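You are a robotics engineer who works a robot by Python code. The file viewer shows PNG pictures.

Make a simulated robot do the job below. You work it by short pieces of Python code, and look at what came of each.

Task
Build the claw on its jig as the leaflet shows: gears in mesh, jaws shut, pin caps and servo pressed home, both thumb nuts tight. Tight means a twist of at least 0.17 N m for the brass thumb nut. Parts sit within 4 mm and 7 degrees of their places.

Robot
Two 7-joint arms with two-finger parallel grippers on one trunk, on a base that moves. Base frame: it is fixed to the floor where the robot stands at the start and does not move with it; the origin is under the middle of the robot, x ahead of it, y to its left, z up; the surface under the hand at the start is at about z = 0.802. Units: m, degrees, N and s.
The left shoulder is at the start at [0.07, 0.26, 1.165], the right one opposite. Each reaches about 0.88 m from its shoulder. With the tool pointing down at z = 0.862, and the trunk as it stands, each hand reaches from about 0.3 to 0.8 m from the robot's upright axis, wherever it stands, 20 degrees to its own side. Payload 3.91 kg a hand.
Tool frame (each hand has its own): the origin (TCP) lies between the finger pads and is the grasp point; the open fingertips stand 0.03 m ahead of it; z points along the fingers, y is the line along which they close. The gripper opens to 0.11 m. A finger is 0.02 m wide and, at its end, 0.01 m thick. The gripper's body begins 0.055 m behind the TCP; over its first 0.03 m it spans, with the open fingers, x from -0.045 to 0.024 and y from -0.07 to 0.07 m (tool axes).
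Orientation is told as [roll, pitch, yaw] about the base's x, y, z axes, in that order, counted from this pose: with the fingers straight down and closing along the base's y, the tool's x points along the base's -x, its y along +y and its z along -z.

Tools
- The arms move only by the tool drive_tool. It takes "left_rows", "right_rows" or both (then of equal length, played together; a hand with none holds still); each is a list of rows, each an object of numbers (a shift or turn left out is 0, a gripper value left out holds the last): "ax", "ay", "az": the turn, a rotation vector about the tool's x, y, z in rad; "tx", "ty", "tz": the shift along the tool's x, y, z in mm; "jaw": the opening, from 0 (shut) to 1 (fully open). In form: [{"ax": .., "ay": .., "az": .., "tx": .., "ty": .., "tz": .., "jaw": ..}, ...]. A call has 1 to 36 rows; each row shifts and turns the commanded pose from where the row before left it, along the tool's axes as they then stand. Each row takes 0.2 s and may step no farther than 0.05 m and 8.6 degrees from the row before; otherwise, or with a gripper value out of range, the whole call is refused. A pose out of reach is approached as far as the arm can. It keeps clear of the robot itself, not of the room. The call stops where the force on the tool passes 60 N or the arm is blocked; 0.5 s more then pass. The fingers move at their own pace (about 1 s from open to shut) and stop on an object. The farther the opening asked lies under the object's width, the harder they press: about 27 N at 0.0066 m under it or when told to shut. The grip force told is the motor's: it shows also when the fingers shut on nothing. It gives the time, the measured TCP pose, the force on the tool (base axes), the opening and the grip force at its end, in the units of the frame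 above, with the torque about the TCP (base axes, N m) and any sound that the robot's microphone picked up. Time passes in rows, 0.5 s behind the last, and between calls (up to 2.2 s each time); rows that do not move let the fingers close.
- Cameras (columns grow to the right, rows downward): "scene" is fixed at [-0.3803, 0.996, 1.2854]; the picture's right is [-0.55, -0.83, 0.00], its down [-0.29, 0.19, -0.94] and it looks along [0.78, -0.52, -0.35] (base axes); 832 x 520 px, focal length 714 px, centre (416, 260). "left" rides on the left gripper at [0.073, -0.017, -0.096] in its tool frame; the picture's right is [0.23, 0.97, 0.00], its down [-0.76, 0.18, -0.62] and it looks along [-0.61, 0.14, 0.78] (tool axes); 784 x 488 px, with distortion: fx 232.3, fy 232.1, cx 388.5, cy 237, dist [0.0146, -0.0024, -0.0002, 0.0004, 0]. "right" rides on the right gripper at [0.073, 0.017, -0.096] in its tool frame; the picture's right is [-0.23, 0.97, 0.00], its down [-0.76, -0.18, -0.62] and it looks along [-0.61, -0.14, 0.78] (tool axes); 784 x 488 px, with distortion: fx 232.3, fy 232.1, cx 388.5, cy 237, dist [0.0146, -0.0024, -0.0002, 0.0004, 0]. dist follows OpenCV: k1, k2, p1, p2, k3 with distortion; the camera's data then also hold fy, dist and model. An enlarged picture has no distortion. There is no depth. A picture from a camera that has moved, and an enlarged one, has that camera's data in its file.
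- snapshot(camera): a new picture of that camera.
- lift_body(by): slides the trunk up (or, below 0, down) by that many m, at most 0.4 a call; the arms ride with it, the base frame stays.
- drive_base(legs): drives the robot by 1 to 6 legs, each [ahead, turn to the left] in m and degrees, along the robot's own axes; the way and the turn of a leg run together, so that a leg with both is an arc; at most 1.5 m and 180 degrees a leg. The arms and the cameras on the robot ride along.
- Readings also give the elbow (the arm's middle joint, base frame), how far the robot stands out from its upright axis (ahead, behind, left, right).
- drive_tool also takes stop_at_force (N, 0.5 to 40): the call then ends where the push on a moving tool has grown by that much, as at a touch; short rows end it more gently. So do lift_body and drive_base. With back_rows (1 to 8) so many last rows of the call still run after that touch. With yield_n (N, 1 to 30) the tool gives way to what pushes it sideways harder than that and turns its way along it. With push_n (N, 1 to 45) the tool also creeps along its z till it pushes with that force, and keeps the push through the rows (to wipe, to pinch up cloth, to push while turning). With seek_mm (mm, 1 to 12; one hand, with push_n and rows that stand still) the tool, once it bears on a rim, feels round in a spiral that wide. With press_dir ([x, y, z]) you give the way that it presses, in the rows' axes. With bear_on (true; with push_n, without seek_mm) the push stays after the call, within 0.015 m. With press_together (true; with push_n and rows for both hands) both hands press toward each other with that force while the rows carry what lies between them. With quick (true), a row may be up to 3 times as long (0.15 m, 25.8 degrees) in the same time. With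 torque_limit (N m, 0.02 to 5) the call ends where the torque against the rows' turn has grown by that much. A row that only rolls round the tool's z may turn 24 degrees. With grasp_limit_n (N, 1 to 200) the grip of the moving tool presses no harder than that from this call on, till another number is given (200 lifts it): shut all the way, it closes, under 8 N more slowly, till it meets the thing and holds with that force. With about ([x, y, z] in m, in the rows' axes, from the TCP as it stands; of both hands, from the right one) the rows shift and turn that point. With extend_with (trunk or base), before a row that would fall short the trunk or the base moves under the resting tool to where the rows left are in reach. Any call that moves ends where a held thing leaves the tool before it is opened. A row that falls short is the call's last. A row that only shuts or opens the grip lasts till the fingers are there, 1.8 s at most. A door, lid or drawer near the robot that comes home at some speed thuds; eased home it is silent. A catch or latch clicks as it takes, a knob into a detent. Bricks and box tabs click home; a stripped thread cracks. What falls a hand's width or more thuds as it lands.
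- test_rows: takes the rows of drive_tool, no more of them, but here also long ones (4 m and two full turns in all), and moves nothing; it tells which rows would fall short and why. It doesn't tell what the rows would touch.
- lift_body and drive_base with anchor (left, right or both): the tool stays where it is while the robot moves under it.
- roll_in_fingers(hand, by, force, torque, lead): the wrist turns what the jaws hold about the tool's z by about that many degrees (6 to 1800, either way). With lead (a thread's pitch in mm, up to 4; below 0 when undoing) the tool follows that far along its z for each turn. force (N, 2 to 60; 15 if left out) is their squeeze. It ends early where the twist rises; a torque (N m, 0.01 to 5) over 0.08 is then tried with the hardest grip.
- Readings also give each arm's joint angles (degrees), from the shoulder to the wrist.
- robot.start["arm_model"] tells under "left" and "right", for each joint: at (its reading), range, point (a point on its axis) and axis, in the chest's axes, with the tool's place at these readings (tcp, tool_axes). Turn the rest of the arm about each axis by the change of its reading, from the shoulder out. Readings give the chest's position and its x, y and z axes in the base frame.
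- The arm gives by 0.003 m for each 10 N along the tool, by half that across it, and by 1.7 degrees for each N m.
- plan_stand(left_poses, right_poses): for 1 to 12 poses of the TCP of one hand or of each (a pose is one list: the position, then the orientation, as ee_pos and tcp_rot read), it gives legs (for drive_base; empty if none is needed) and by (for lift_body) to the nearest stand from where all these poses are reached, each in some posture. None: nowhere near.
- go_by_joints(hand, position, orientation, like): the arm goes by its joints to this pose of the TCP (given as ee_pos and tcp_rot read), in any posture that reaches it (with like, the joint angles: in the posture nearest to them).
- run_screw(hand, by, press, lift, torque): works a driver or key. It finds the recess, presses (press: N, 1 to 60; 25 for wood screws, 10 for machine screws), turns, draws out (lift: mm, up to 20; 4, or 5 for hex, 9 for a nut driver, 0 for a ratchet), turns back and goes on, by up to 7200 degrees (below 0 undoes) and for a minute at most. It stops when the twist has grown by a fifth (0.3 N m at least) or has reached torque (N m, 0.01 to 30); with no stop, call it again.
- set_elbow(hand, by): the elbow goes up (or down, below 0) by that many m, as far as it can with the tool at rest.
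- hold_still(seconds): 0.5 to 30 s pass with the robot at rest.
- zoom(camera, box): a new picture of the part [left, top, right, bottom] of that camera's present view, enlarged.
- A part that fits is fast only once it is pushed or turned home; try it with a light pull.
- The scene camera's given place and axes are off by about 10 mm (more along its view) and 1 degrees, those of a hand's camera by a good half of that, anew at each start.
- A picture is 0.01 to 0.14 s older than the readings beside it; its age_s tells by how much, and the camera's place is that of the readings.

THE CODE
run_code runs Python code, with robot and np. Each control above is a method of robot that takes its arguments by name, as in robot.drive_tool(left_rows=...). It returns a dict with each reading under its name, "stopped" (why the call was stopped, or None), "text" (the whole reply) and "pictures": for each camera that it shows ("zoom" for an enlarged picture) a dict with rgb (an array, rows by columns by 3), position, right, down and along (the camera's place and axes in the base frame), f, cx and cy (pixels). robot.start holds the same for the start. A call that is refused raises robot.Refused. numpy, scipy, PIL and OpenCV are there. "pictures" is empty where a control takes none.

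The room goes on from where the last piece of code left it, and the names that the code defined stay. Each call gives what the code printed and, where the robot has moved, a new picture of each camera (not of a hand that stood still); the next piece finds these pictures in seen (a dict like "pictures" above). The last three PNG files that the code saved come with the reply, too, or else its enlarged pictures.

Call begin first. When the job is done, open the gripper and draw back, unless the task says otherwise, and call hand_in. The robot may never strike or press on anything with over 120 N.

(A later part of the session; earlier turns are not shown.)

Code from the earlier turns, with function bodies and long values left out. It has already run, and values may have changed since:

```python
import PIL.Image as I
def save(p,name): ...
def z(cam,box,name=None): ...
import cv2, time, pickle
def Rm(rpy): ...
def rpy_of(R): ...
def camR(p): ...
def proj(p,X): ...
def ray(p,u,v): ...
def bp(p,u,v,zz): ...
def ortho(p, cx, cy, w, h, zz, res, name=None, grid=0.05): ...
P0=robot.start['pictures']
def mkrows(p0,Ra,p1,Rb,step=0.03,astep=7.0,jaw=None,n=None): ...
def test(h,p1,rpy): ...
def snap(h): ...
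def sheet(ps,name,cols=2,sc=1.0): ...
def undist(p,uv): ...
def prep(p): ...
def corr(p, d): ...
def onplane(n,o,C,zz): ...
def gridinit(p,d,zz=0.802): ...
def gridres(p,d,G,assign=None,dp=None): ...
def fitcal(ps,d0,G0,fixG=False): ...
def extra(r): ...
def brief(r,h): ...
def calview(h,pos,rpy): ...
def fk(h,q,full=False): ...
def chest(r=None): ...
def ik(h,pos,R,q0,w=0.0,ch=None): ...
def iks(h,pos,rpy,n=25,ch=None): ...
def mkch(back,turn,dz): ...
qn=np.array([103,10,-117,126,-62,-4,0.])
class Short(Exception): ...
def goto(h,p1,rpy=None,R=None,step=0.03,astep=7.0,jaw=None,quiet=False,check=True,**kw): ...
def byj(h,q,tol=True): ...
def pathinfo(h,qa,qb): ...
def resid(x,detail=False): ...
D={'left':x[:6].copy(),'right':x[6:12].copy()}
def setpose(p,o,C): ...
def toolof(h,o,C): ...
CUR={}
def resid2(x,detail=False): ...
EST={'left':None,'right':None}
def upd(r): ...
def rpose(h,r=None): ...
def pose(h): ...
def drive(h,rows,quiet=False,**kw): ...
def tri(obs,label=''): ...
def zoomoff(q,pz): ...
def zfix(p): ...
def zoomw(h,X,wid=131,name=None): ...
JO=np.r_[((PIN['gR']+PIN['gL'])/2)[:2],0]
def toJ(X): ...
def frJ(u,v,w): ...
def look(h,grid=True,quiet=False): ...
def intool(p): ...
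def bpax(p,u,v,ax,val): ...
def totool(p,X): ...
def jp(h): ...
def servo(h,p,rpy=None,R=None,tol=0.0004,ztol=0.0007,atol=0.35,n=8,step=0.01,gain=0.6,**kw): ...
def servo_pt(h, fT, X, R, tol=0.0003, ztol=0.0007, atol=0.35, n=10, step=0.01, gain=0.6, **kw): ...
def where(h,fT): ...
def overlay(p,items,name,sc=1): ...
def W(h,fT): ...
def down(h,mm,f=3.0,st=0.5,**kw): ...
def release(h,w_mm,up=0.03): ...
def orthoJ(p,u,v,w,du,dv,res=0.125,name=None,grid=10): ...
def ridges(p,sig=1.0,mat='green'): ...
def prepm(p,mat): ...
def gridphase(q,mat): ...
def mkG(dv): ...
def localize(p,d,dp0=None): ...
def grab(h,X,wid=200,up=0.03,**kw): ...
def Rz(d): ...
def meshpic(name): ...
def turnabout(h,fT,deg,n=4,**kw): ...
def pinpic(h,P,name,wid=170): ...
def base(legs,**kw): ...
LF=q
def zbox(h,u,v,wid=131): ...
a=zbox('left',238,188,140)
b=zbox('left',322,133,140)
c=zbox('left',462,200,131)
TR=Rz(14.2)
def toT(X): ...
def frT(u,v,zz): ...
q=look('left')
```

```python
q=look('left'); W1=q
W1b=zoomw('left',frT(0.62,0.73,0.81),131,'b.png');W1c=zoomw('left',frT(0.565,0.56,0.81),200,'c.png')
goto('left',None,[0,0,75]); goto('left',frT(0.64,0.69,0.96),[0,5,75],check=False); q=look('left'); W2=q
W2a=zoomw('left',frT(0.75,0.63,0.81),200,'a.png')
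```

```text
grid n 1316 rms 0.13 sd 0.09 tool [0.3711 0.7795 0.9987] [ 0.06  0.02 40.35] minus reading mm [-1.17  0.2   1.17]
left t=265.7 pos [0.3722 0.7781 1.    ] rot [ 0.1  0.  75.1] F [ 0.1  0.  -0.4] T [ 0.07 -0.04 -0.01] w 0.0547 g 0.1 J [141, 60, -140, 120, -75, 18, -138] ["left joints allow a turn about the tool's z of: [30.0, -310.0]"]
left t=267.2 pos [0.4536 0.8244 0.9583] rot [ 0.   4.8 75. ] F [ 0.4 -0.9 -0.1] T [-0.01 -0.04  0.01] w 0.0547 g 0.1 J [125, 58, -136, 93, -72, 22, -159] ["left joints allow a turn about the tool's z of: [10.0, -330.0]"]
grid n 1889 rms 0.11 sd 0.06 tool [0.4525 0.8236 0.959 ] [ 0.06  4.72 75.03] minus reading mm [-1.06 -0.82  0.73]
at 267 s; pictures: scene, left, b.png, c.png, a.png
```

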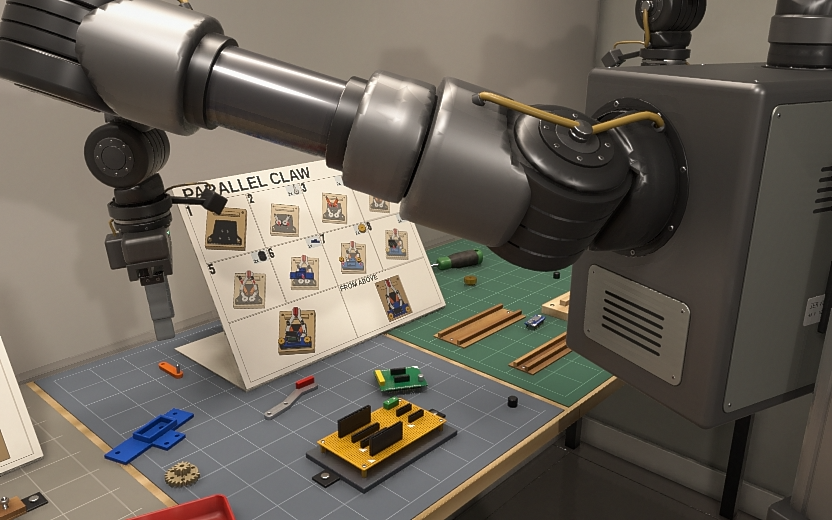

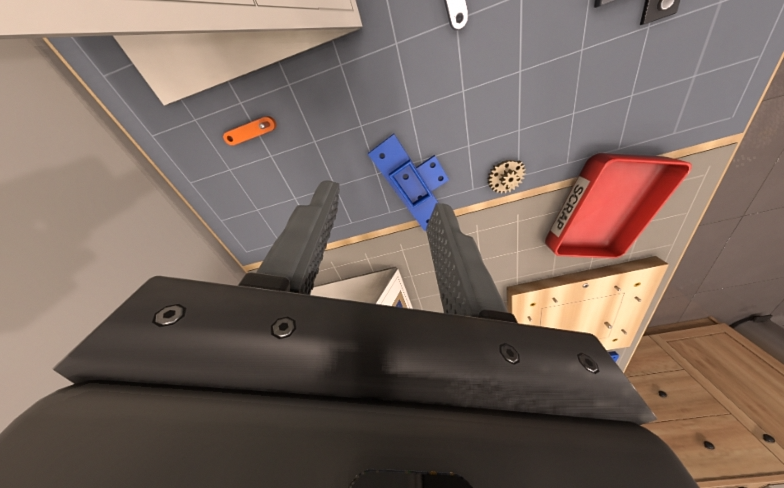

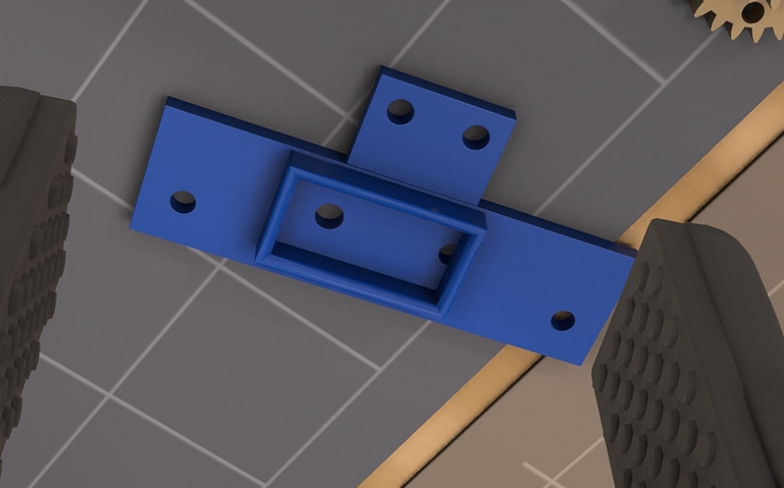

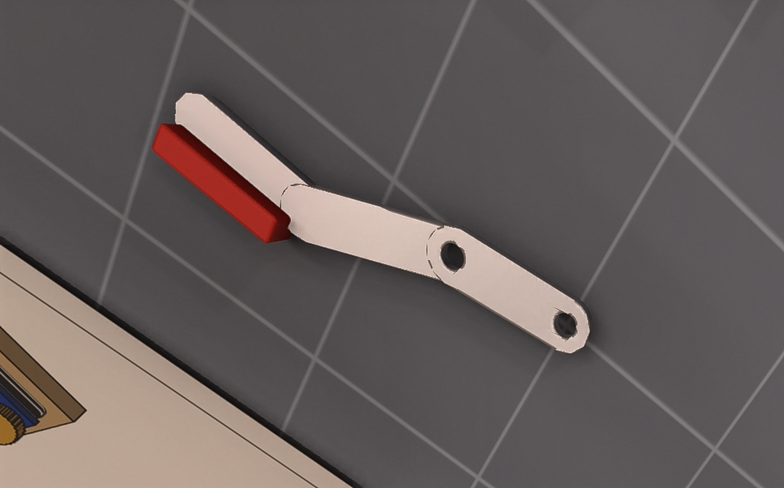

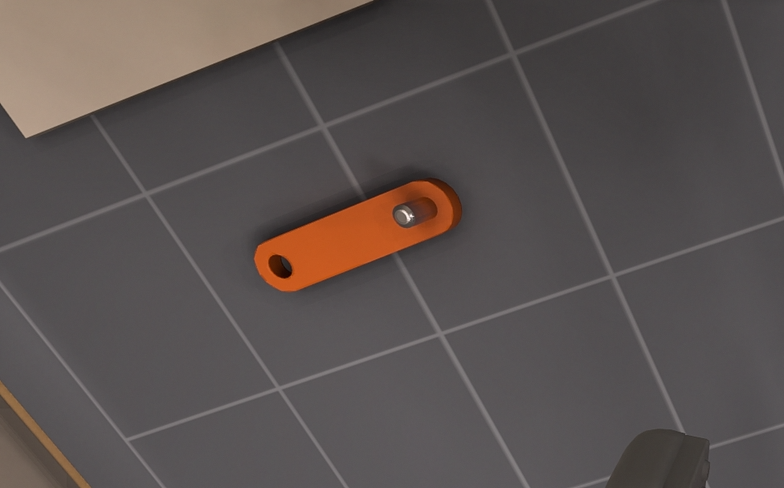

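```python
hwB=bp(W2a,280.5,266,0.8085); pwB=bp(W2a,402,215,0.822); print(toT(hwB),toT(pwB),np.linalg.norm((hwB-pwB)[:2]))
print('flap corner',toT(bp(W2a,25,138,0.804)),toT(bp(W2,362,28,0.804)))
# leaflet top-left corner from the scene camera, on the plane v=0.592
sc=P0['scene']
def bpT(p,u,v,ax,val):
    d=ray(p,u,v)@TR; o=np.asarray(p['position'])@TR; return o+d*(val-o[ax])/d[ax]
print(bpT(sc,171,186,1,0.592),bpT(sc,246,388,1,0.592)); print(bpT(W1,292,143,1,0.592),bpT(W1,187,283,1,0.592))
W2b=zoomw('left',frT(0.62,0.73,0.81),170,'a.png')
ortho(W1b,*frT(0.62,0.73,0)[:2],0.14,0.11,0.8075,0.00015,'b.png',0.01);
```

```text
[0.7795 0.6267 0.8085] [0.7376 0.6253 0.822 ] 0.041967366641534345
flap corner [0.8211 0.5855 0.804 ] [0.6279 0.5867 0.804 ]
[0.7437 0.592  1.0423] [0.6098 0.592  0.7864]
[0.6007 0.592  0.8646] [0.6699 0.592  0.9864]
at 267 s; pictures: a.png, b.png
```

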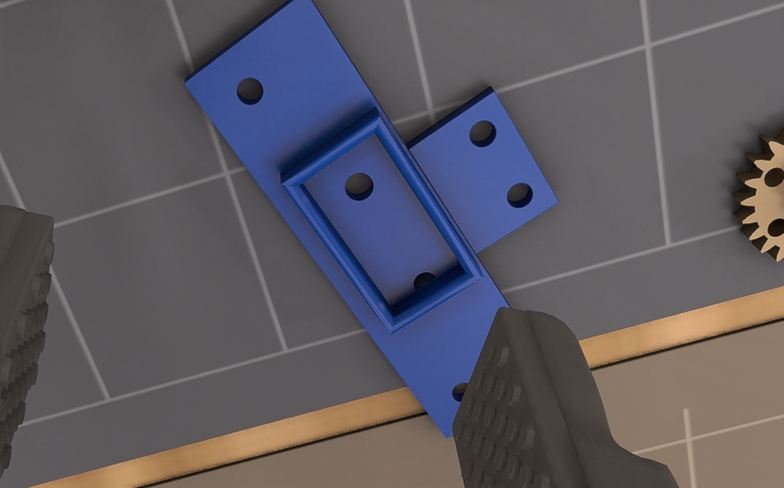

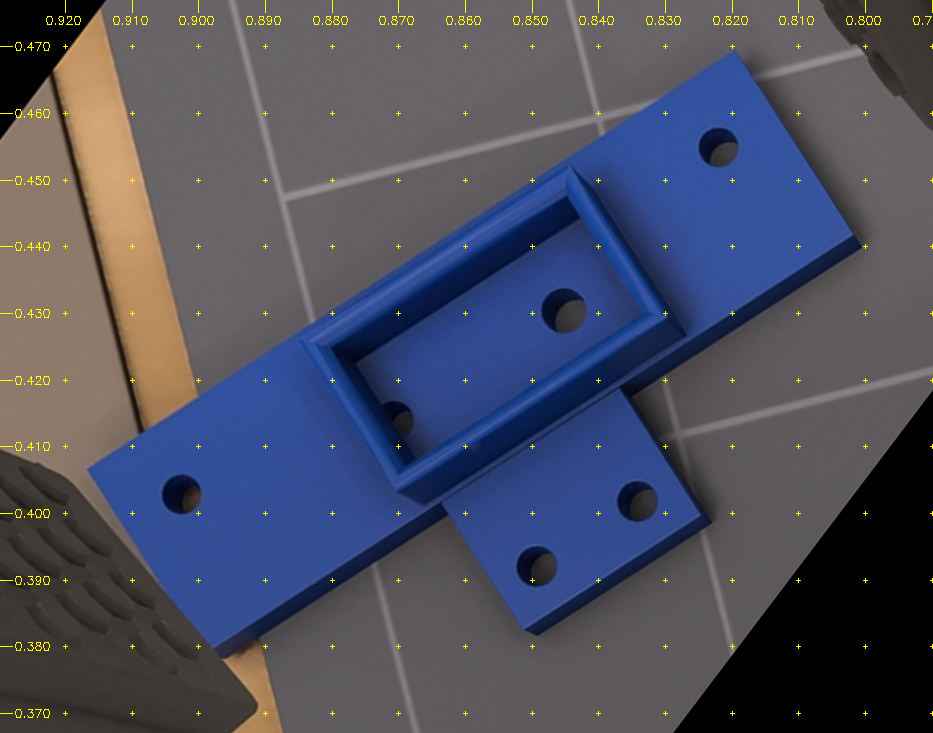

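```python
T0=toT(JO); print(T0)
def orthoT(p,u,v,w,du,dv,res=0.5,name=None,grid=50):
    Wd=int(dv/res);H=int(du/res)
    vs=v+(Wd/2-np.arange(Wd))*res; us=u+(H/2-np.arange(H))*res
    X=np.stack([np.repeat(us[:,None],Wd,1),np.repeat(vs[None],H,0),np.full((H,Wd),w+802.5)],-1)@TR.T/1000
    uv=proj(p,X).astype(np.float32); im=cv2.remap(p['rgb'].astype(np.uint8),uv[...,0],uv[...,1],cv2.INTER_CUBIC).copy()
    for gu in np.arange(np.ceil(us[-1]/grid),np.floor(us[0]/grid)+1)*grid:
        r=int(round(H/2-(gu-u)/res)); cv2.putText(im,'%d'%gu,(2,r+4),0,0.4,(255,255,0),1)
        for gv in np.arange(np.ceil(vs[-1]/grid),np.floor(vs[0]/grid)+1)*grid:
            c=int(round(Wd/2-(gv-v)/res)); cv2.drawMarker(im,(c,r),(255,255,0),0,5,1)
    for gv in np.arange(np.ceil(vs[-1]/grid),np.floor(vs[0]/grid)+1)*grid:
        c=int(round(Wd/2-(gv-v)/res)); cv2.putText(im,'%d'%gv,(c-8,12),0,0.4,(255,255,0),1)
    if name: I.fromarray(im).save(name)
    return im
q=setpose(P0['left'],*corr(P0['left'],D['left'])); orthoT(q,490,300,3,400,600,0.6,'a.png')
for n,a,b in (('stud',(183,202),(250,91)),('gear',(329,216),(359,186.5)),('link1',(400,111.5),(483,133)),('link2',(475.5,137),(520,195)),('rim',(256,262),(282,183)),('rim2',(443,320),(392,333))):
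    print(toT(tri([(W1b,*a),(W2b,*b)],n)))
for n,pos,rpy in (('cover',frT(0.626,0.731,0.838),[0,0,212]),('coverstage',frT(0.44,0.235,0.838),[0,0,14]),('link',frT(0.738,0.635,0.84),[0,-20,284]),('fing',frT(0.565,0.57,0.834),[0,0,310]),('fstage',frT(0.49,0.345,0.834),[0,0,194])):
    q_,e,m=ik('left',pos,Rm(rpy),qn,1.0); print(n,np.round(q_),round(e,2),round(m))
```

```text
[0.3553 0.0033 0.    ]
stud [0.4548 0.8221 0.8076] err px [0.2 0.2]
[0.6426 0.6854 0.8076]
gear [0.4304 0.8453 0.8075] err px [0.1 0.1]
[0.6246 0.7139 0.8075]
link1 [0.4018 0.834  0.8077] err px [0.2 0.2]
[0.5941 0.71   0.8077]
link2 [0.392  0.8492 0.8076] err px [0. 0.]
[0.5884 0.7271 0.8076]
rim [0.4485 0.8412 0.8149] err px [0.9 0.9]
[0.6412 0.7055 0.8149]
rim2 [0.423  0.8798 0.8162] err px [0.1 0.1]
[0.6259 0.7492 0.8162]
cover [ 100.   66. -119.   92.  -70.    3.  -27.] 0.0 14
coverstage [ 100.   -3. -118.  100.  -60.    5. -149.] 0.0 20
link [  90.   50. -110.   59.  -62.   28.   33.] 0.0 22
fing [  99.   51. -119.  112.  -67.   -3.  104.] 0.0 17
fstage [  98.   16. -118.  110.  -63.   -1.   21.] 0.0 21
at 267 s; pictures: a.png
```

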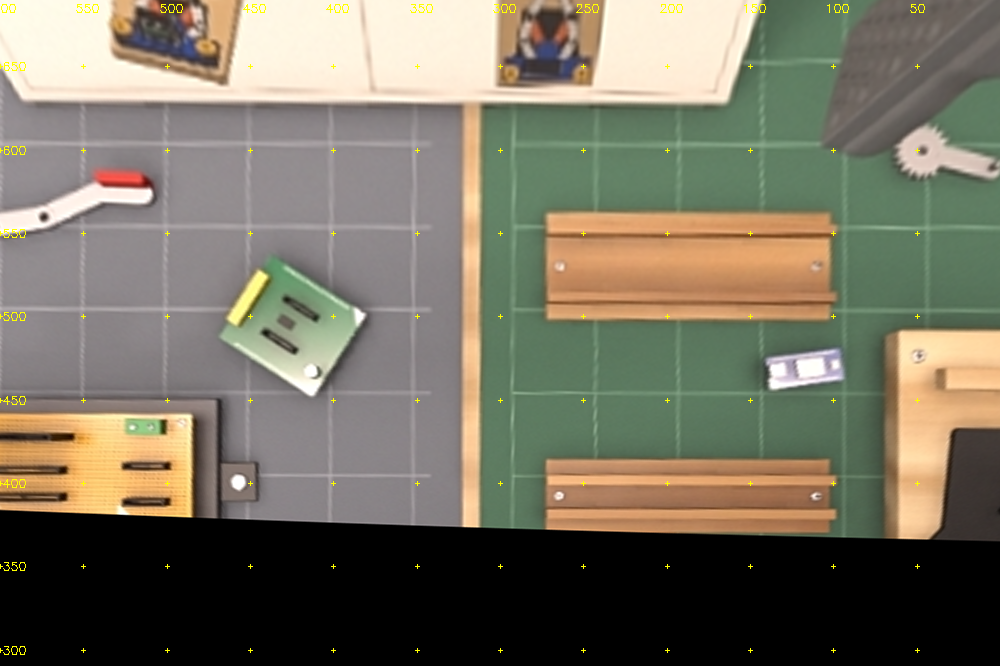

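```python
goto('left',[0.425,0.8535,0.95],[0,0,140],jaw=0.55); goto('left',[0.425,0.8535,0.90],[0,0,212.8]); look('left')
servo('left',[0.4249,0.8535,0.865],[0,0,212.8],tol=0.001)
K0=zoomw('left',[0.425,0.8535,0.81],330,'a.png')
```

```text
left t=269.9 pos [0.4245 0.8558 0.9497] rot [  0.2   0.2 139.8] F [-0.8 -0.1  0.5] T [ 0.    0.   -0.01] w 0.0608 g 0.1 J [125, 65, -132, 98, -78, 13, -96] ["left joints allow a turn about the tool's z of: [80.0, -260.0]"]
left t=272.4 pos [0.4237 0.8562 0.9006] rot [  -0.1   -0.2 -147.2] F [ 0.6 -0.1  0.1] T [-0.03  0.02  0.03] w 0.0608 g 0.0 J [116, 66, -128, 97, -74, 9, -22] ["left joints allow a turn about the tool's z of: [150.0, -190.0]"]
grid n 1237 rms 0.14 sd 0.04 tool [0.4247 0.8546 0.9004] [  -0.07   -0.07 -147.21] minus reading mm [ 0.99 -1.61 -0.19]
servo 1 err mm [ 0.35 -0.74 -0.22] deg [ 0.02  0.18 -0.11] F [-0.1, -0.8, -0.3] w 0.0608
at 274 s; pictures: scene, left, a.png
```

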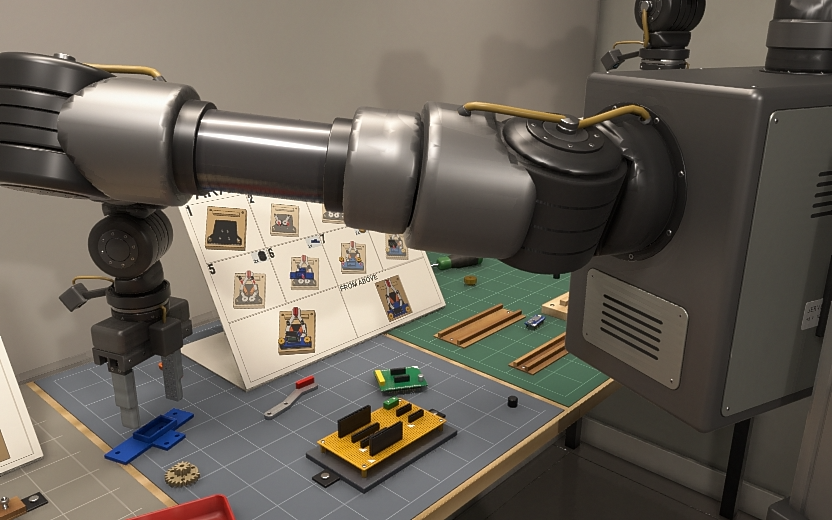

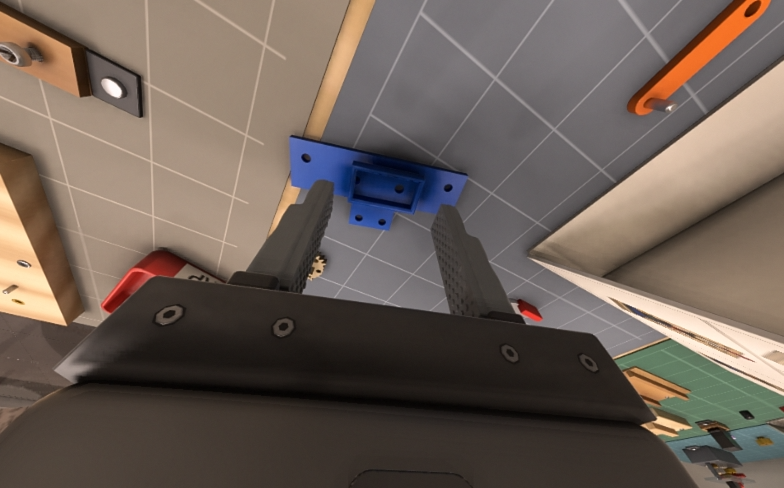

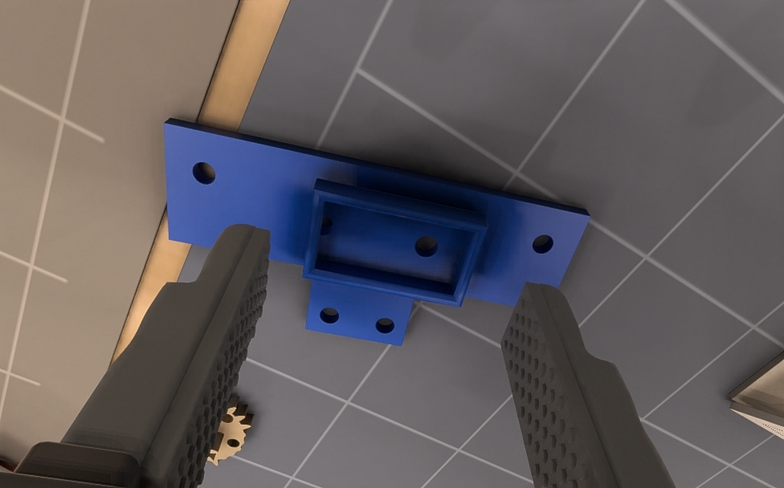

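```python
servo('left',[0.4249,0.8535,0.8388],[0,0,212.8],tol=0.0008,step=0.004)
G1,G2=grab('left',[0.4249,0.8535,0.808],330)
```

```text
servo 2 err mm [-0.1  0.3 -0.1] deg [ 0.1  -0.07  0.06] F [-0.4, 0.4, -0.2] w 0.0608
left t=277.1 pos [0.4246 0.8537 0.8375] rot [   0.     0.1 -147.1] F [-0.5  0.3 -0.5] T [ 0.02  0.   -0.03] w 0.0462 g 26.6 J [104, 65, -124, 95, -68, 4, -23] ["left joints allow a turn about the tool's z of: [150.0, -200.0]"]
grid n 842 rms 0.15 sd 0.04 tool [0.4245 0.8536 0.839 ] [  -0.06    0.09 -147.15] minus reading mm [-0.1  -0.15  1.48]
left t=279.0 pos [0.4233 0.8533 0.8685] rot [   0.     0.1 -147.1] F [ 0.2  0.4 -0.6] T [-0.04  0.02  0.  ] w 0.0462 g 27.2 J [107, 66, -123, 97, -72, 5, -23] ["left joints allow a turn about the tool's z of: [150.0, -190.0]"]
grid n 1182 rms 0.14 sd 0.02 tool [0.4234 0.8532 0.8688] [  -0.03    0.11 -147.1 ] minus reading mm [ 0.09 -0.06  0.34]
at 279 s; pictures: scene, left, a.png, b.png
```

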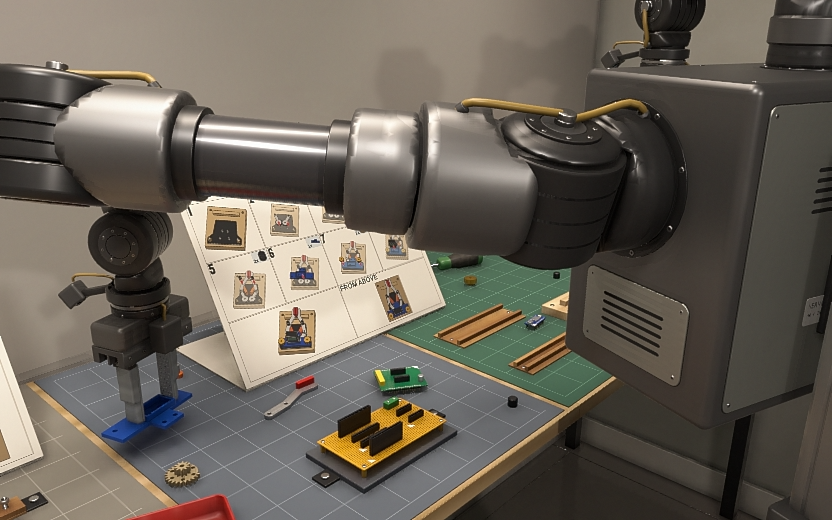

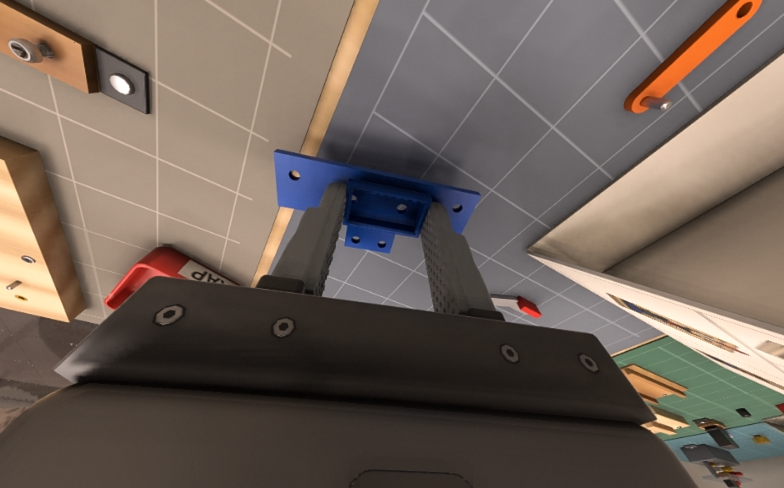

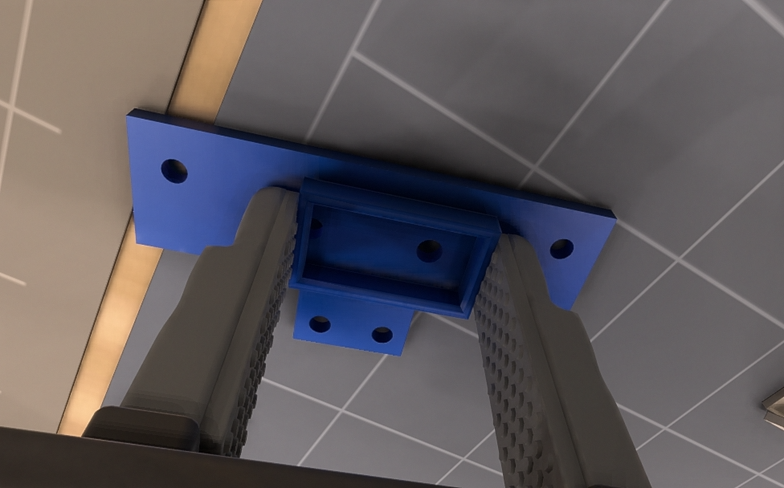

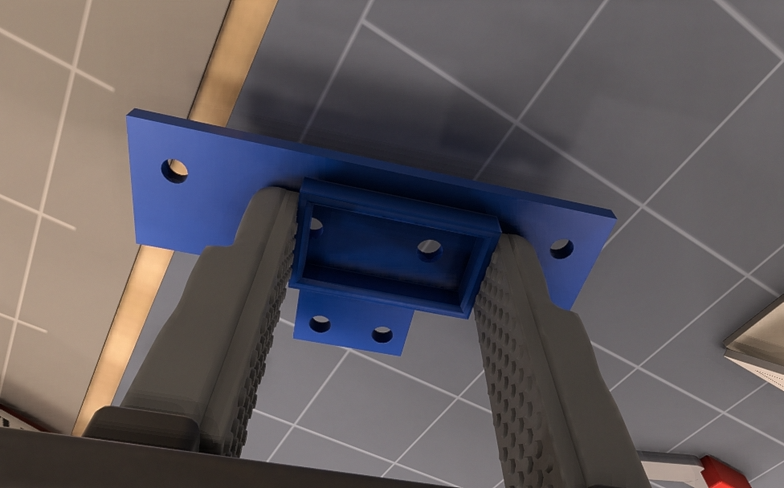

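```python
goto('left',frT(0.60,0.70,0.93),[0,0,205]); goto('left',frT(0.52,0.55,0.94),[0,0,150]); goto('left',frT(0.47,0.36,0.94),[0,0,70]); goto('left',frT(0.445,0.24,0.90),[0,0,14.2]); look('left')
servo('left',frT(0.445,0.24,0.865),[0,0,14.2],tol=0.001); zoomw('left',frT(0.445,0.24,0.82),400,'a.png');
```

```text
left t=280.9 pos [0.408  0.825  0.9295] rot [   0.2    0.1 -154.7] F [ 0.1  0.6 -0.3] T [ 0.02  0.03 -0.01] w 0.0462 g 27.1 J [116, 67, -121, 105, -80, 8, -23] ["left joints allow a turn about the tool's z of: [150.0, -190.0]"]
left t=283.2 pos [0.3708 0.6607 0.9404] rot [ -0.1   0.  149.9] F [ 0.4 -0.3  0.3] T [-0.02  0.01  0.  ] w 0.0462 g 27.4 J [114, 50, -117, 127, -74, 8, -40] ["left joints allow a turn about the tool's z of: [130.0, -210.0]"]
left t=286.3 pos [0.3681 0.4637 0.9422] rot [ 0.1 -0.1 70.2] F [ 0.8 -0.3  0.9] T [ 0.02 -0.02  0.03] w 0.0462 g 26.8 J [111, 19, -111, 121, -68, 10, -95] ["left joints allow a turn about the tool's z of: [80.0, -260.0]"]
left t=289.3 pos [0.3705 0.3429 0.8991] rot [-0.1  0.2 14.2] F [ 0.4 -0.1 -0.3] T [-0.02 -0.02  0.  ] w 0.0462 g 27.0 J [107, 0, -115, 104, -62, 11, -147] ["left joints allow a turn about the tool's z of: [30.0, -320.0]"]
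grid n 3467 rms 0.13 sd 0.01 tool [0.3709 0.3433 0.8992] [-0.13  0.12 14.19] minus reading mm [0.44 0.43 0.11]
servo 2 err mm [-0.14  0.12 -0.55] deg [-0.17  0.12 -0.02] F [-0.4, -0.2, -0.6] w 0.0462
at 291 s; pictures: scene, left, a.png
```

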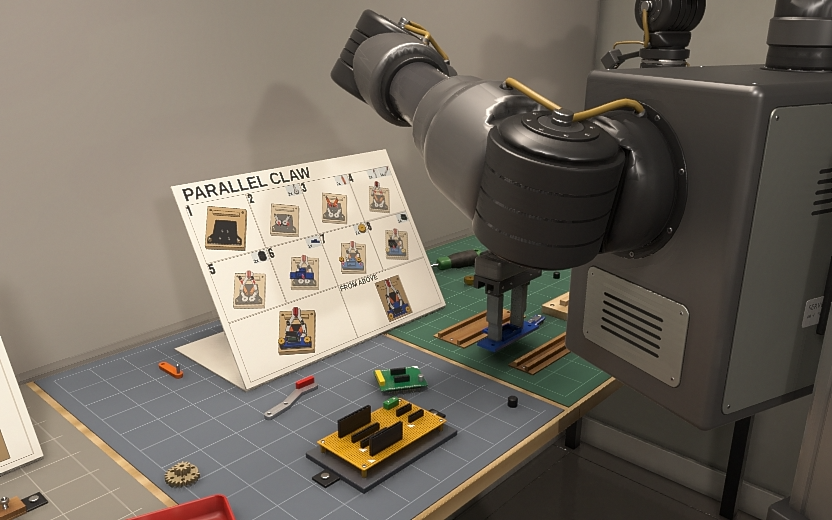

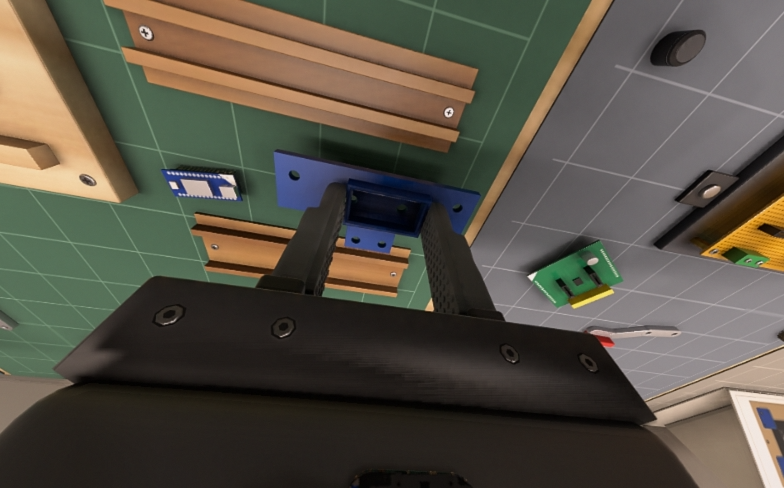

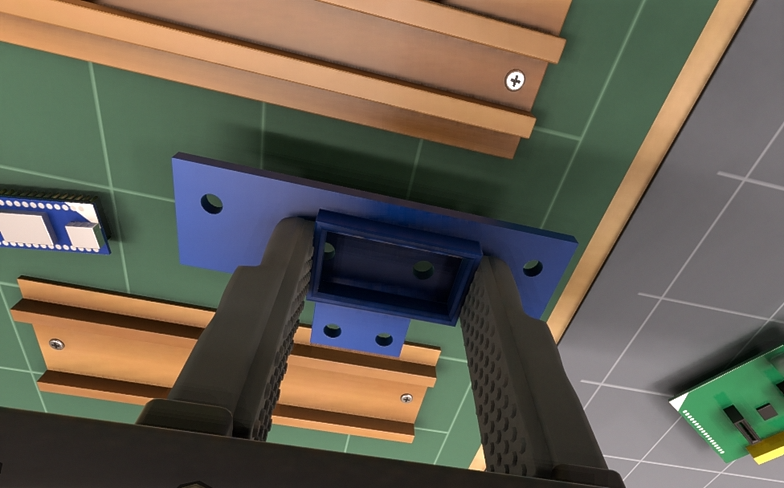

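```python
down('left',22,st=2.0); down('left',7,f=3); print(EST['left'][0])
COVER_ST=EST['left']
release('left',60,0.05)
h1=bp(W1c,565,325,0.8085); h2=bp(W1c,452.5,256.5,0.8085); d=h2-h1; a=np.degrees(np.arctan2(d[1],d[0])); print(h1,h2,np.linalg.norm(d),a)
ym=a+14.6; g=h2+0.015*np.array([np.cos(np.radians(ym)),np.sin(np.radians(ym)),0]); print(ym,g,toT(g))
goto('left',frT(0.47,0.36,0.94),[0,0,100],jaw=0.22); goto('left',frT(0.51,0.50,0.94),[0,0,200]); goto('left',[g[0],g[1],0.90],[0,0,ym]); look('left')
FB=zoomw('left',g,330,'a.png'); ortho(FB,g[0],g[1],0.12,0.09,0.8085,0.000125,'b.png',0.01);
```

```text
left t=293.8 pos [0.3717 0.3399 0.8419] rot [ 0.3 -0.2 13.7] F [ 0.2  1.  -1.2] T [-0.02  0.01 -0.03] w 0.0462 g 27.1 J [101, -2, -118, 101, -60, 6, -149] ["left joints allow a turn about the tool's z of: [30.0, -320.0]"]
left t=296.5 pos [0.3727 0.3422 0.8387] rot [ 0.2 -0.2 13.7] F [0.6 0.3 0.7] T [-0.06 -0.01  0.  ] w 0.0462 g 26.9 J [101, -2, -119, 100, -60, 5, -150] ["left joints allow a turn about the tool's z of: [30.0, -320.0]", "stopped in row 11 (left hand): the force on the tool changed by as much as was asked; the commanded pose now lies on the row's line, as far along as the tool got"]
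[0.3728 0.342  0.8389]
left t=300.2 pos [0.3719 0.3405 0.8877] rot [ 0.2 -0.2 13.7] F [-0.2  0.1 -0.6] T [0.01 0.01 0.01] w 0.06 g 0.1 J [106, -1, -115, 103, -62, 10, -148] ["left joints allow a turn about the tool's z of: [30.0, -320.0]"]
[0.3883 0.7206 0.8085] [0.4004 0.6926 0.8085] 0.030547931036577217 -66.59351932051285
-51.99351932051285 [0.4096 0.6808 0.8085] [0.5641 0.5595 0.8085]
left t=303.5 pos [0.3657 0.4634 0.9399] rot [  0.3   0.2 100.1] F [-0.1  0.1  0.4] T [-0.01  0.03 -0.05] w 0.024 g 0.1 J [109, 20, -108, 121, -71, 10, -65] ["left joints allow a turn about the tool's z of: [110.0, -230.0]"]
left t=306.9 pos [0.3734 0.6104 0.9398] rot [   0.3    0.3 -160. ] F [ 0.3  0.8 -0.2] T [0.04 0.   0.01] w 0.024 g 0.1 J [114, 42, -116, 128, -72, 8, 18] ["left joints allow a turn about the tool's z of: [190.0, -150.0]"]
left t=310.8 pos [0.4096 0.6806 0.8999] rot [ -0.2   0.1 -51.8] F [-0.5 -0.2  0.4] T [0.01 0.   0.  ] w 0.024 g 0.1 J [107, 50, -117, 116, -73, 4, 107] ["left joints allow a turn about the tool's z of: [280.0, -60.0]"]
grid n 2514 rms 0.13 sd 0.01 tool [0.409  0.6805 0.9006] [ -0.11   0.16 -51.7 ] minus reading mm [-0.61 -0.11  0.69]
at 311 s; pictures: scene, left, a.png, b.png
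```

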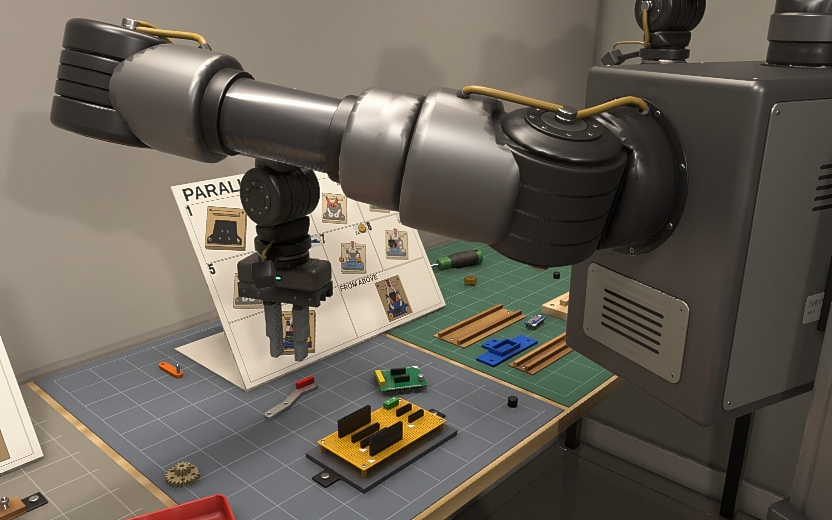

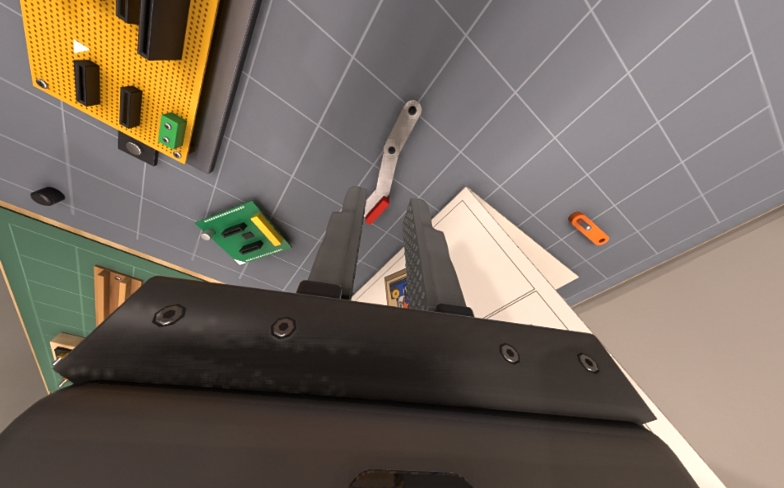

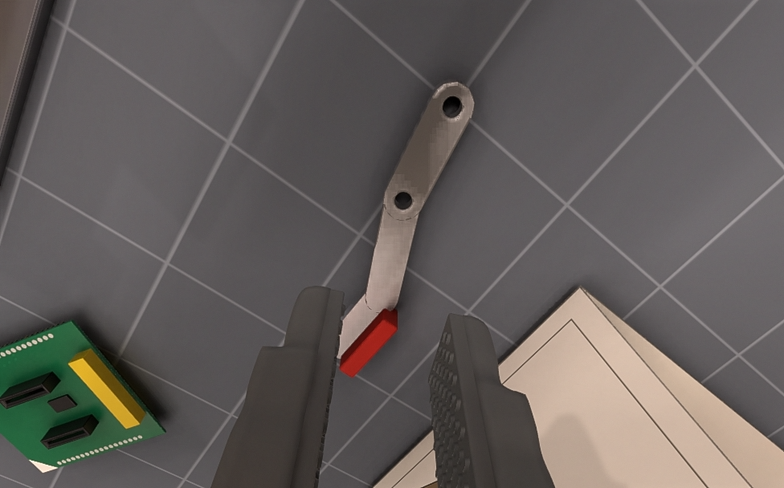

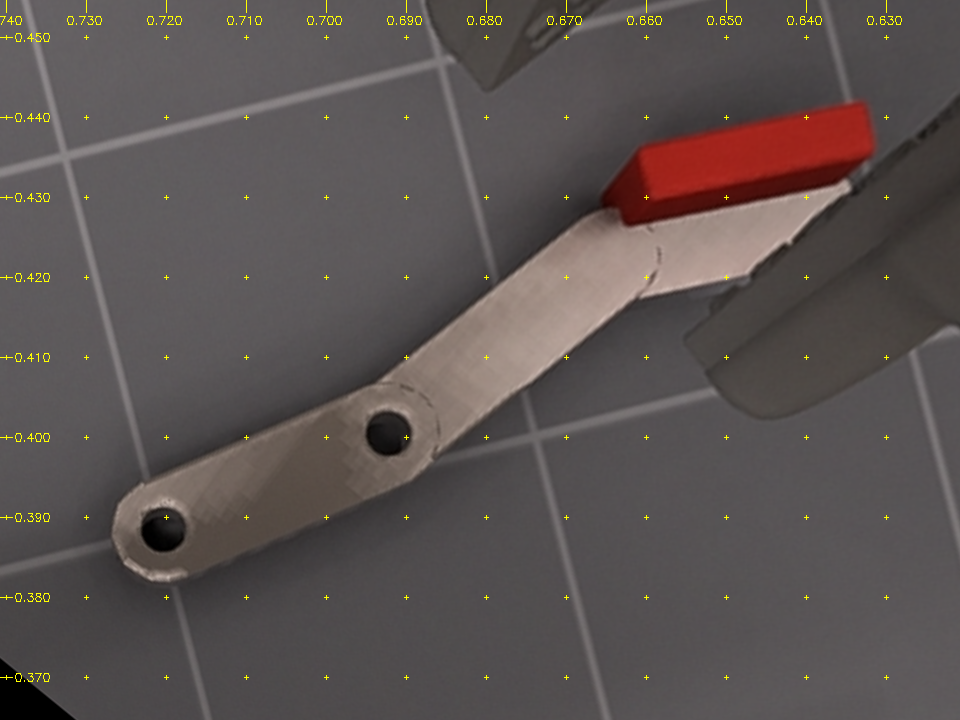

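```python
S1=mkch(0,14.2,0)
for n,pos,rpy in (('fst',frT(0.43,0.345,0.834),[0,0,194]),('fst2',frT(0.47,0.345,0.834),[0,0,194]),('cov',frT(0.445,0.24,0.838),[0,0,194]),('capB',frT(0.34,0.385,0.834),[0,0,194])):
    for ch in (S1,mkch(0.04,14.2,0),mkch(0.0,14.2,0.06)):
        q_,e,m=ik('left',pos,Rm(rpy),qn,1.0,ch); print(n,np.round(q_),round(e,2),round(m))
g=np.array([0.4005,0.6924])+0.015*np.array([np.cos(np.radians(-51.5)),np.sin(np.radians(-51.5))])
servo('left',[*g,0.855],[0,0,-51.5],tol=0.001,jaw=0.21)
servo('left',[*g,0.8338],[0,0,-51.5],step=0.004,tol=0.0007)
G1,G2=grab('left',[0.398,0.70,0.8085],260)
```

```text
fst [ 100.   51. -120.  120.  -67.   -5.  -24.] 0.0 17
fst [  99.   47. -119.  111.  -67.   -2.  -29.] 0.0 17
fst [  88.   50. -116.  114.  -65.  -12.  -29.] 0.0 19
fst2 [  99.   47. -119.  111.  -67.   -2.  -29.] 0.0 17
fst2 [  99.   44. -119.  101.  -66.    2.  -34.] 0.0 18
fst2 [  88.   47. -115.  105.  -65.   -8.  -33.] 0.0 19
cov [ 100.   34. -119.  119.  -65.   -4.   -8.] 0.0 19
cov [  99.   32. -119.  110.  -65.   -0.  -15.] 0.0 19
cov [  90.   33. -117.  113.  -65.  -11.  -13.] 0.0 19
capB [ 101.   64. -122.  135.  -70.  -12.  -23.] 0.01 9
capB [ 100.   61. -121.  127.  -69.   -9.  -27.] 0.0 15
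capB [  85.   63. -115.  128.  -67.  -20.  -29.] 0.0 16
servo 1 err mm [-0.2   0.11 -0.44] deg [ 0.06  0.26 -0.18] F [0.0, 0.5, -0.8] w 0.0235
servo 5 err mm [ 0.26  0.1  -0.46] deg [-0.02  0.18 -0.04] F [0.1, 0.5, 0.1] w 0.0235
left t=316.9 pos [0.4092 0.6807 0.834 ] rot [  0.1   0.4 -51.7] F [-0.7  0.6  0.4] T [0.   0.01 0.02] w 0.0108 g 26.9 J [98, 49, -118, 112, -68, -3, 104] ["left joints allow a turn about the tool's z of: [280.0, -70.0]"]
grid n 1325 rms 0.10 sd 0.01 tool [0.4102 0.6806 0.8341] [  0.26   0.4  -51.67] minus reading mm [ 1.   -0.12  0.06]
left t=318.6 pos [0.4088 0.6807 0.8629] rot [  0.1   0.4 -51.8] F [-0.1 -0.6  0.1] T [-0.04 -0.01  0.05] w 0.0108 g 27.1 J [103, 50, -119, 114, -70, 0, 106] ["left joints allow a turn about the tool's z of: [280.0, -60.0]"]
grid n 1826 rms 0.11 sd 0.01 tool [0.4103 0.681  0.864 ] [  0.28   0.38 -51.69] minus reading mm [1.54 0.31 1.13]
at 319 s; pictures: scene, left, a.png, b.png
```

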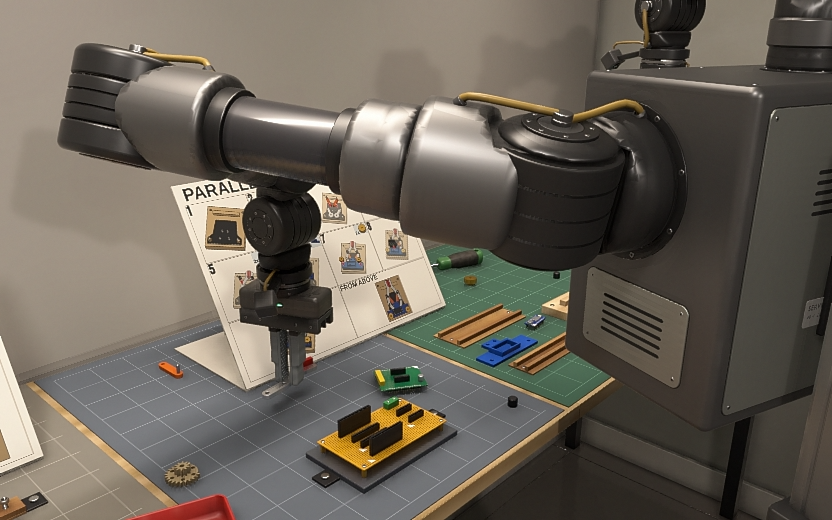

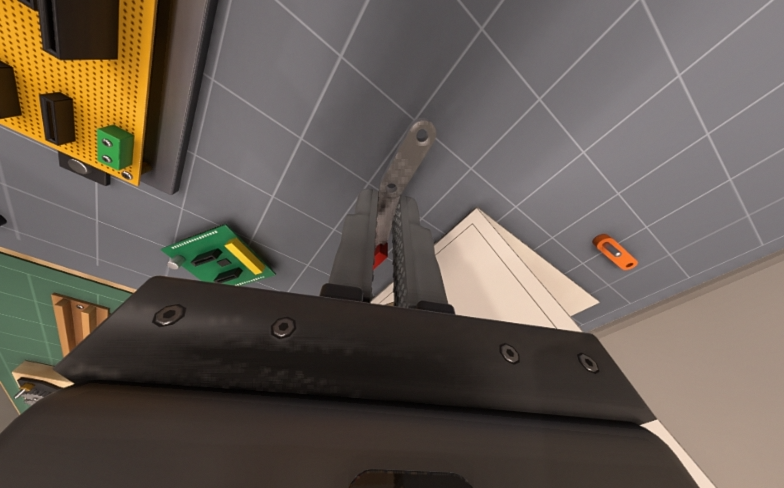

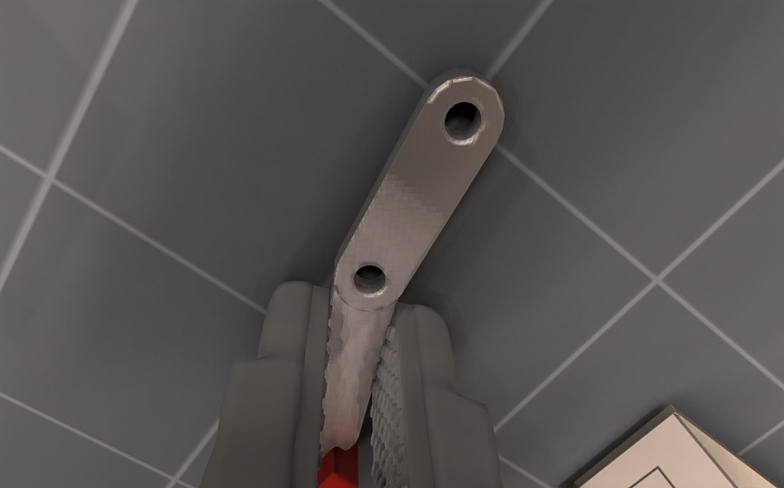

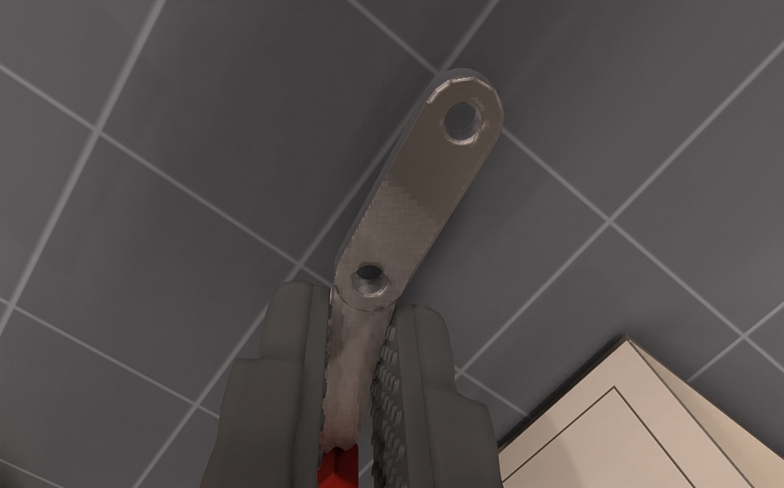

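```python
Rg=G1['tool'][1]
goto('left',frT(0.545,0.55,0.92),[0,0,300]); goto('left',frT(0.44,0.346,0.91),R=Rz(194.2+51.67)@Rg); look('left')
servo('left',frT(0.44,0.346,0.845),R=Rz(194.2+51.67)@Rg,tol=0.001)
down('left',6,st=1.5); down('left',7); print(EST['left'][0]); FING_ST=EST['left']
release('left',21,0.05)
zoomw('left',frT(0.45,0.346,0.81),400,'a.png');
```

```text
left t=319.7 pos [0.3929 0.6672 0.9223] rot [ -0.4  -0.1 -60.1] F [ 0.7 -0.8 -0.2] T [0.   0.04 0.01] w 0.0108 g 26.5 J [112, 50, -119, 121, -73, 7, 104] ["left joints allow a turn about the tool's z of: [280.0, -60.0]"]
left t=323.6 pos [0.3425 0.4426 0.9076] rot [   0.5    0.5 -165.9] F [-0.1 -0.4  0.2] T [-0.01 -0.01  0.  ] w 0.0108 g 27.4 J [107, 15, -112, 124, -66, 4, 36] ["left joints allow a turn about the tool's z of: [210.0, -130.0]"]
grid n 1991 rms 0.14 sd 0.02 tool [0.3416 0.4424 0.9077] [   0.46    0.55 -165.83] minus reading mm [-0.87 -0.19  0.11]
servo 2 err mm [-0.06  0.31  0.4 ] deg [-0.11 -0.22  0.06] F [0.5, -0.4, -0.1] w 0.0108
left t=327.5 pos [0.3427 0.4441 0.8372] rot [   0.5    0.6 -165.8] F [ 0.7 -0.2  0.4] T [ 0.01  0.01 -0.03] w 0.0108 g 27.2 J [98, 14, -116, 119, -65, -5, 32] ["left joints allow a turn about the tool's z of: [210.0, -140.0]"]
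left t=330.3 pos [0.3425 0.4426 0.834 ] rot [   0.5    0.5 -165.8] F [-0.1 -0.7  1.1] T [0.03 0.04 0.03] w 0.0108 g 26.8 J [97, 14, -116, 119, -65, -6, 32] ["left joints allow a turn about the tool's z of: [210.0, -140.0]", "stopped in row 12 (left hand): the force on the tool changed by as much as was asked; the commanded pose now lies on the row's line, as far along as the tool got"]
[0.3424 0.4435 0.834 ]
left t=334.1 pos [0.3434 0.4444 0.8839] rot [   0.5    0.5 -165.8] F [0.7 0.  0.3] T [ 0.03 -0.02  0.01] w 0.0211 g 0.1 J [103, 15, -112, 122, -67, 0, 35] ["left joints allow a turn about the tool's z of: [210.0, -130.0]"]
at 334 s; pictures: scene, left, a.png
```

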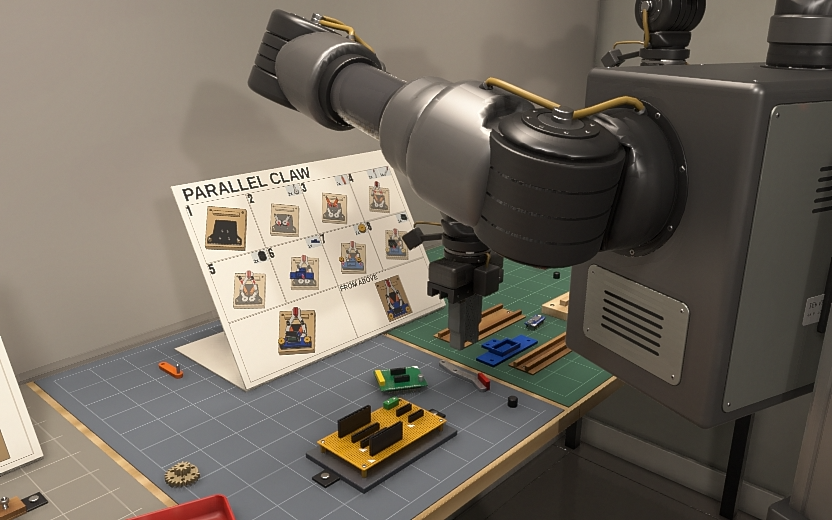

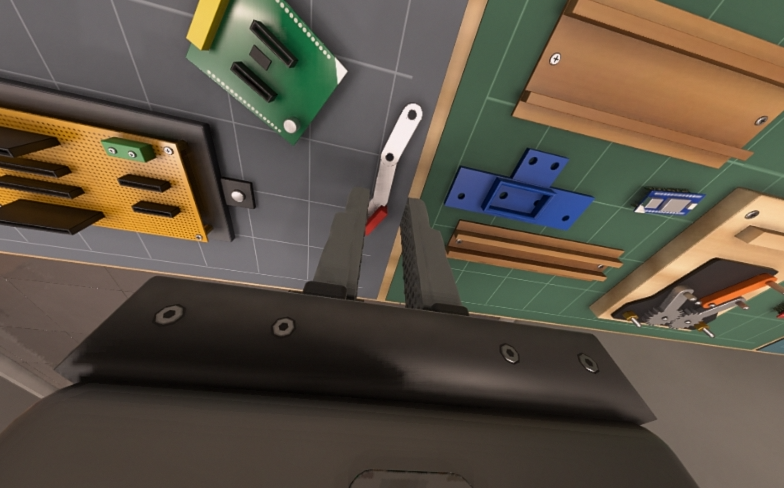

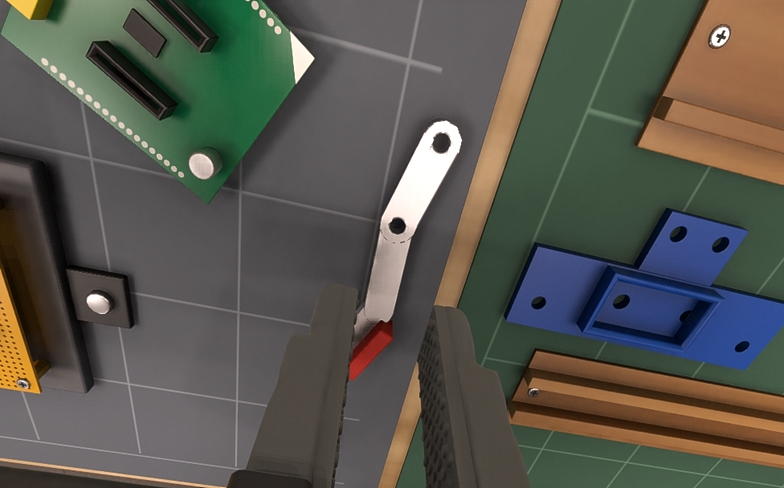

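```python
goto('left',frT(0.50,0.45,0.93),[0,0,230],jaw=0.16); goto('left',frT(0.57,0.62,0.92),[0,0,284.2]); goto('left',frT(0.66,0.70,0.90),[0,-20,284.2])
goto('left',frT(0.7376,0.68,0.885),[0,-20,284.2],stop_at_force=6); look('left'); LB=zoomw('left',frT(0.755,0.626,0.81),200,'a.png'); z('scene',[60,180,340,420],'b.png');
```

```text
left t=335.7 pos [0.3705 0.5587 0.9309] rot [  -0.2    0.3 -129.9] F [-0.1  0.5 -0.3] T [-0.03  0.03 -0.02] w 0.018 g 0.0 J [111, 34, -114, 126, -71, 7, 55] ["left joints allow a turn about the tool's z of: [220.0, -110.0]"]
left t=337.9 pos [0.4042 0.74   0.9188] rot [ -0.3  -0.2 -75.8] F [ 0.3  0.2 -0.5] T [ 0.01 -0.08  0.01] w 0.018 g 0.0 J [112, 58, -120, 115, -76, 6, 74] ["left joints allow a turn about the tool's z of: [240.0, -100.0]"]
left t=339.3 pos [0.4664 0.8423 0.9   ] rot [  0.2 -20.1 -76. ] F [-0.4  0.  -0.4] T [0.03 0.04 0.  ] w 0.018 g 0.0 J [110, 68, -123, 85, -63, 24, 39] ["left joints allow a turn about the tool's z of: [210.0, -140.0]"]
left t=343.2 pos [0.5493 0.8419 0.8851] rot [  0.3 -19.9 -76.1] F [0.7 0.3 0.4] T [ 0.01  0.   -0.04] w 0.018 g 0.0 J [102, 53, -124, 60, -60, 35, 33] ["left joints allow a turn about the tool's z of: [220.0, -150.0]"]
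grid n 1325 rms 0.08 sd 0.02 tool [0.5492 0.8404 0.8872] [  0.26 -19.98 -75.92] minus reading mm [-0.08 -1.46  2.06]
at 343 s; pictures: scene, left, a.png, b.png
```

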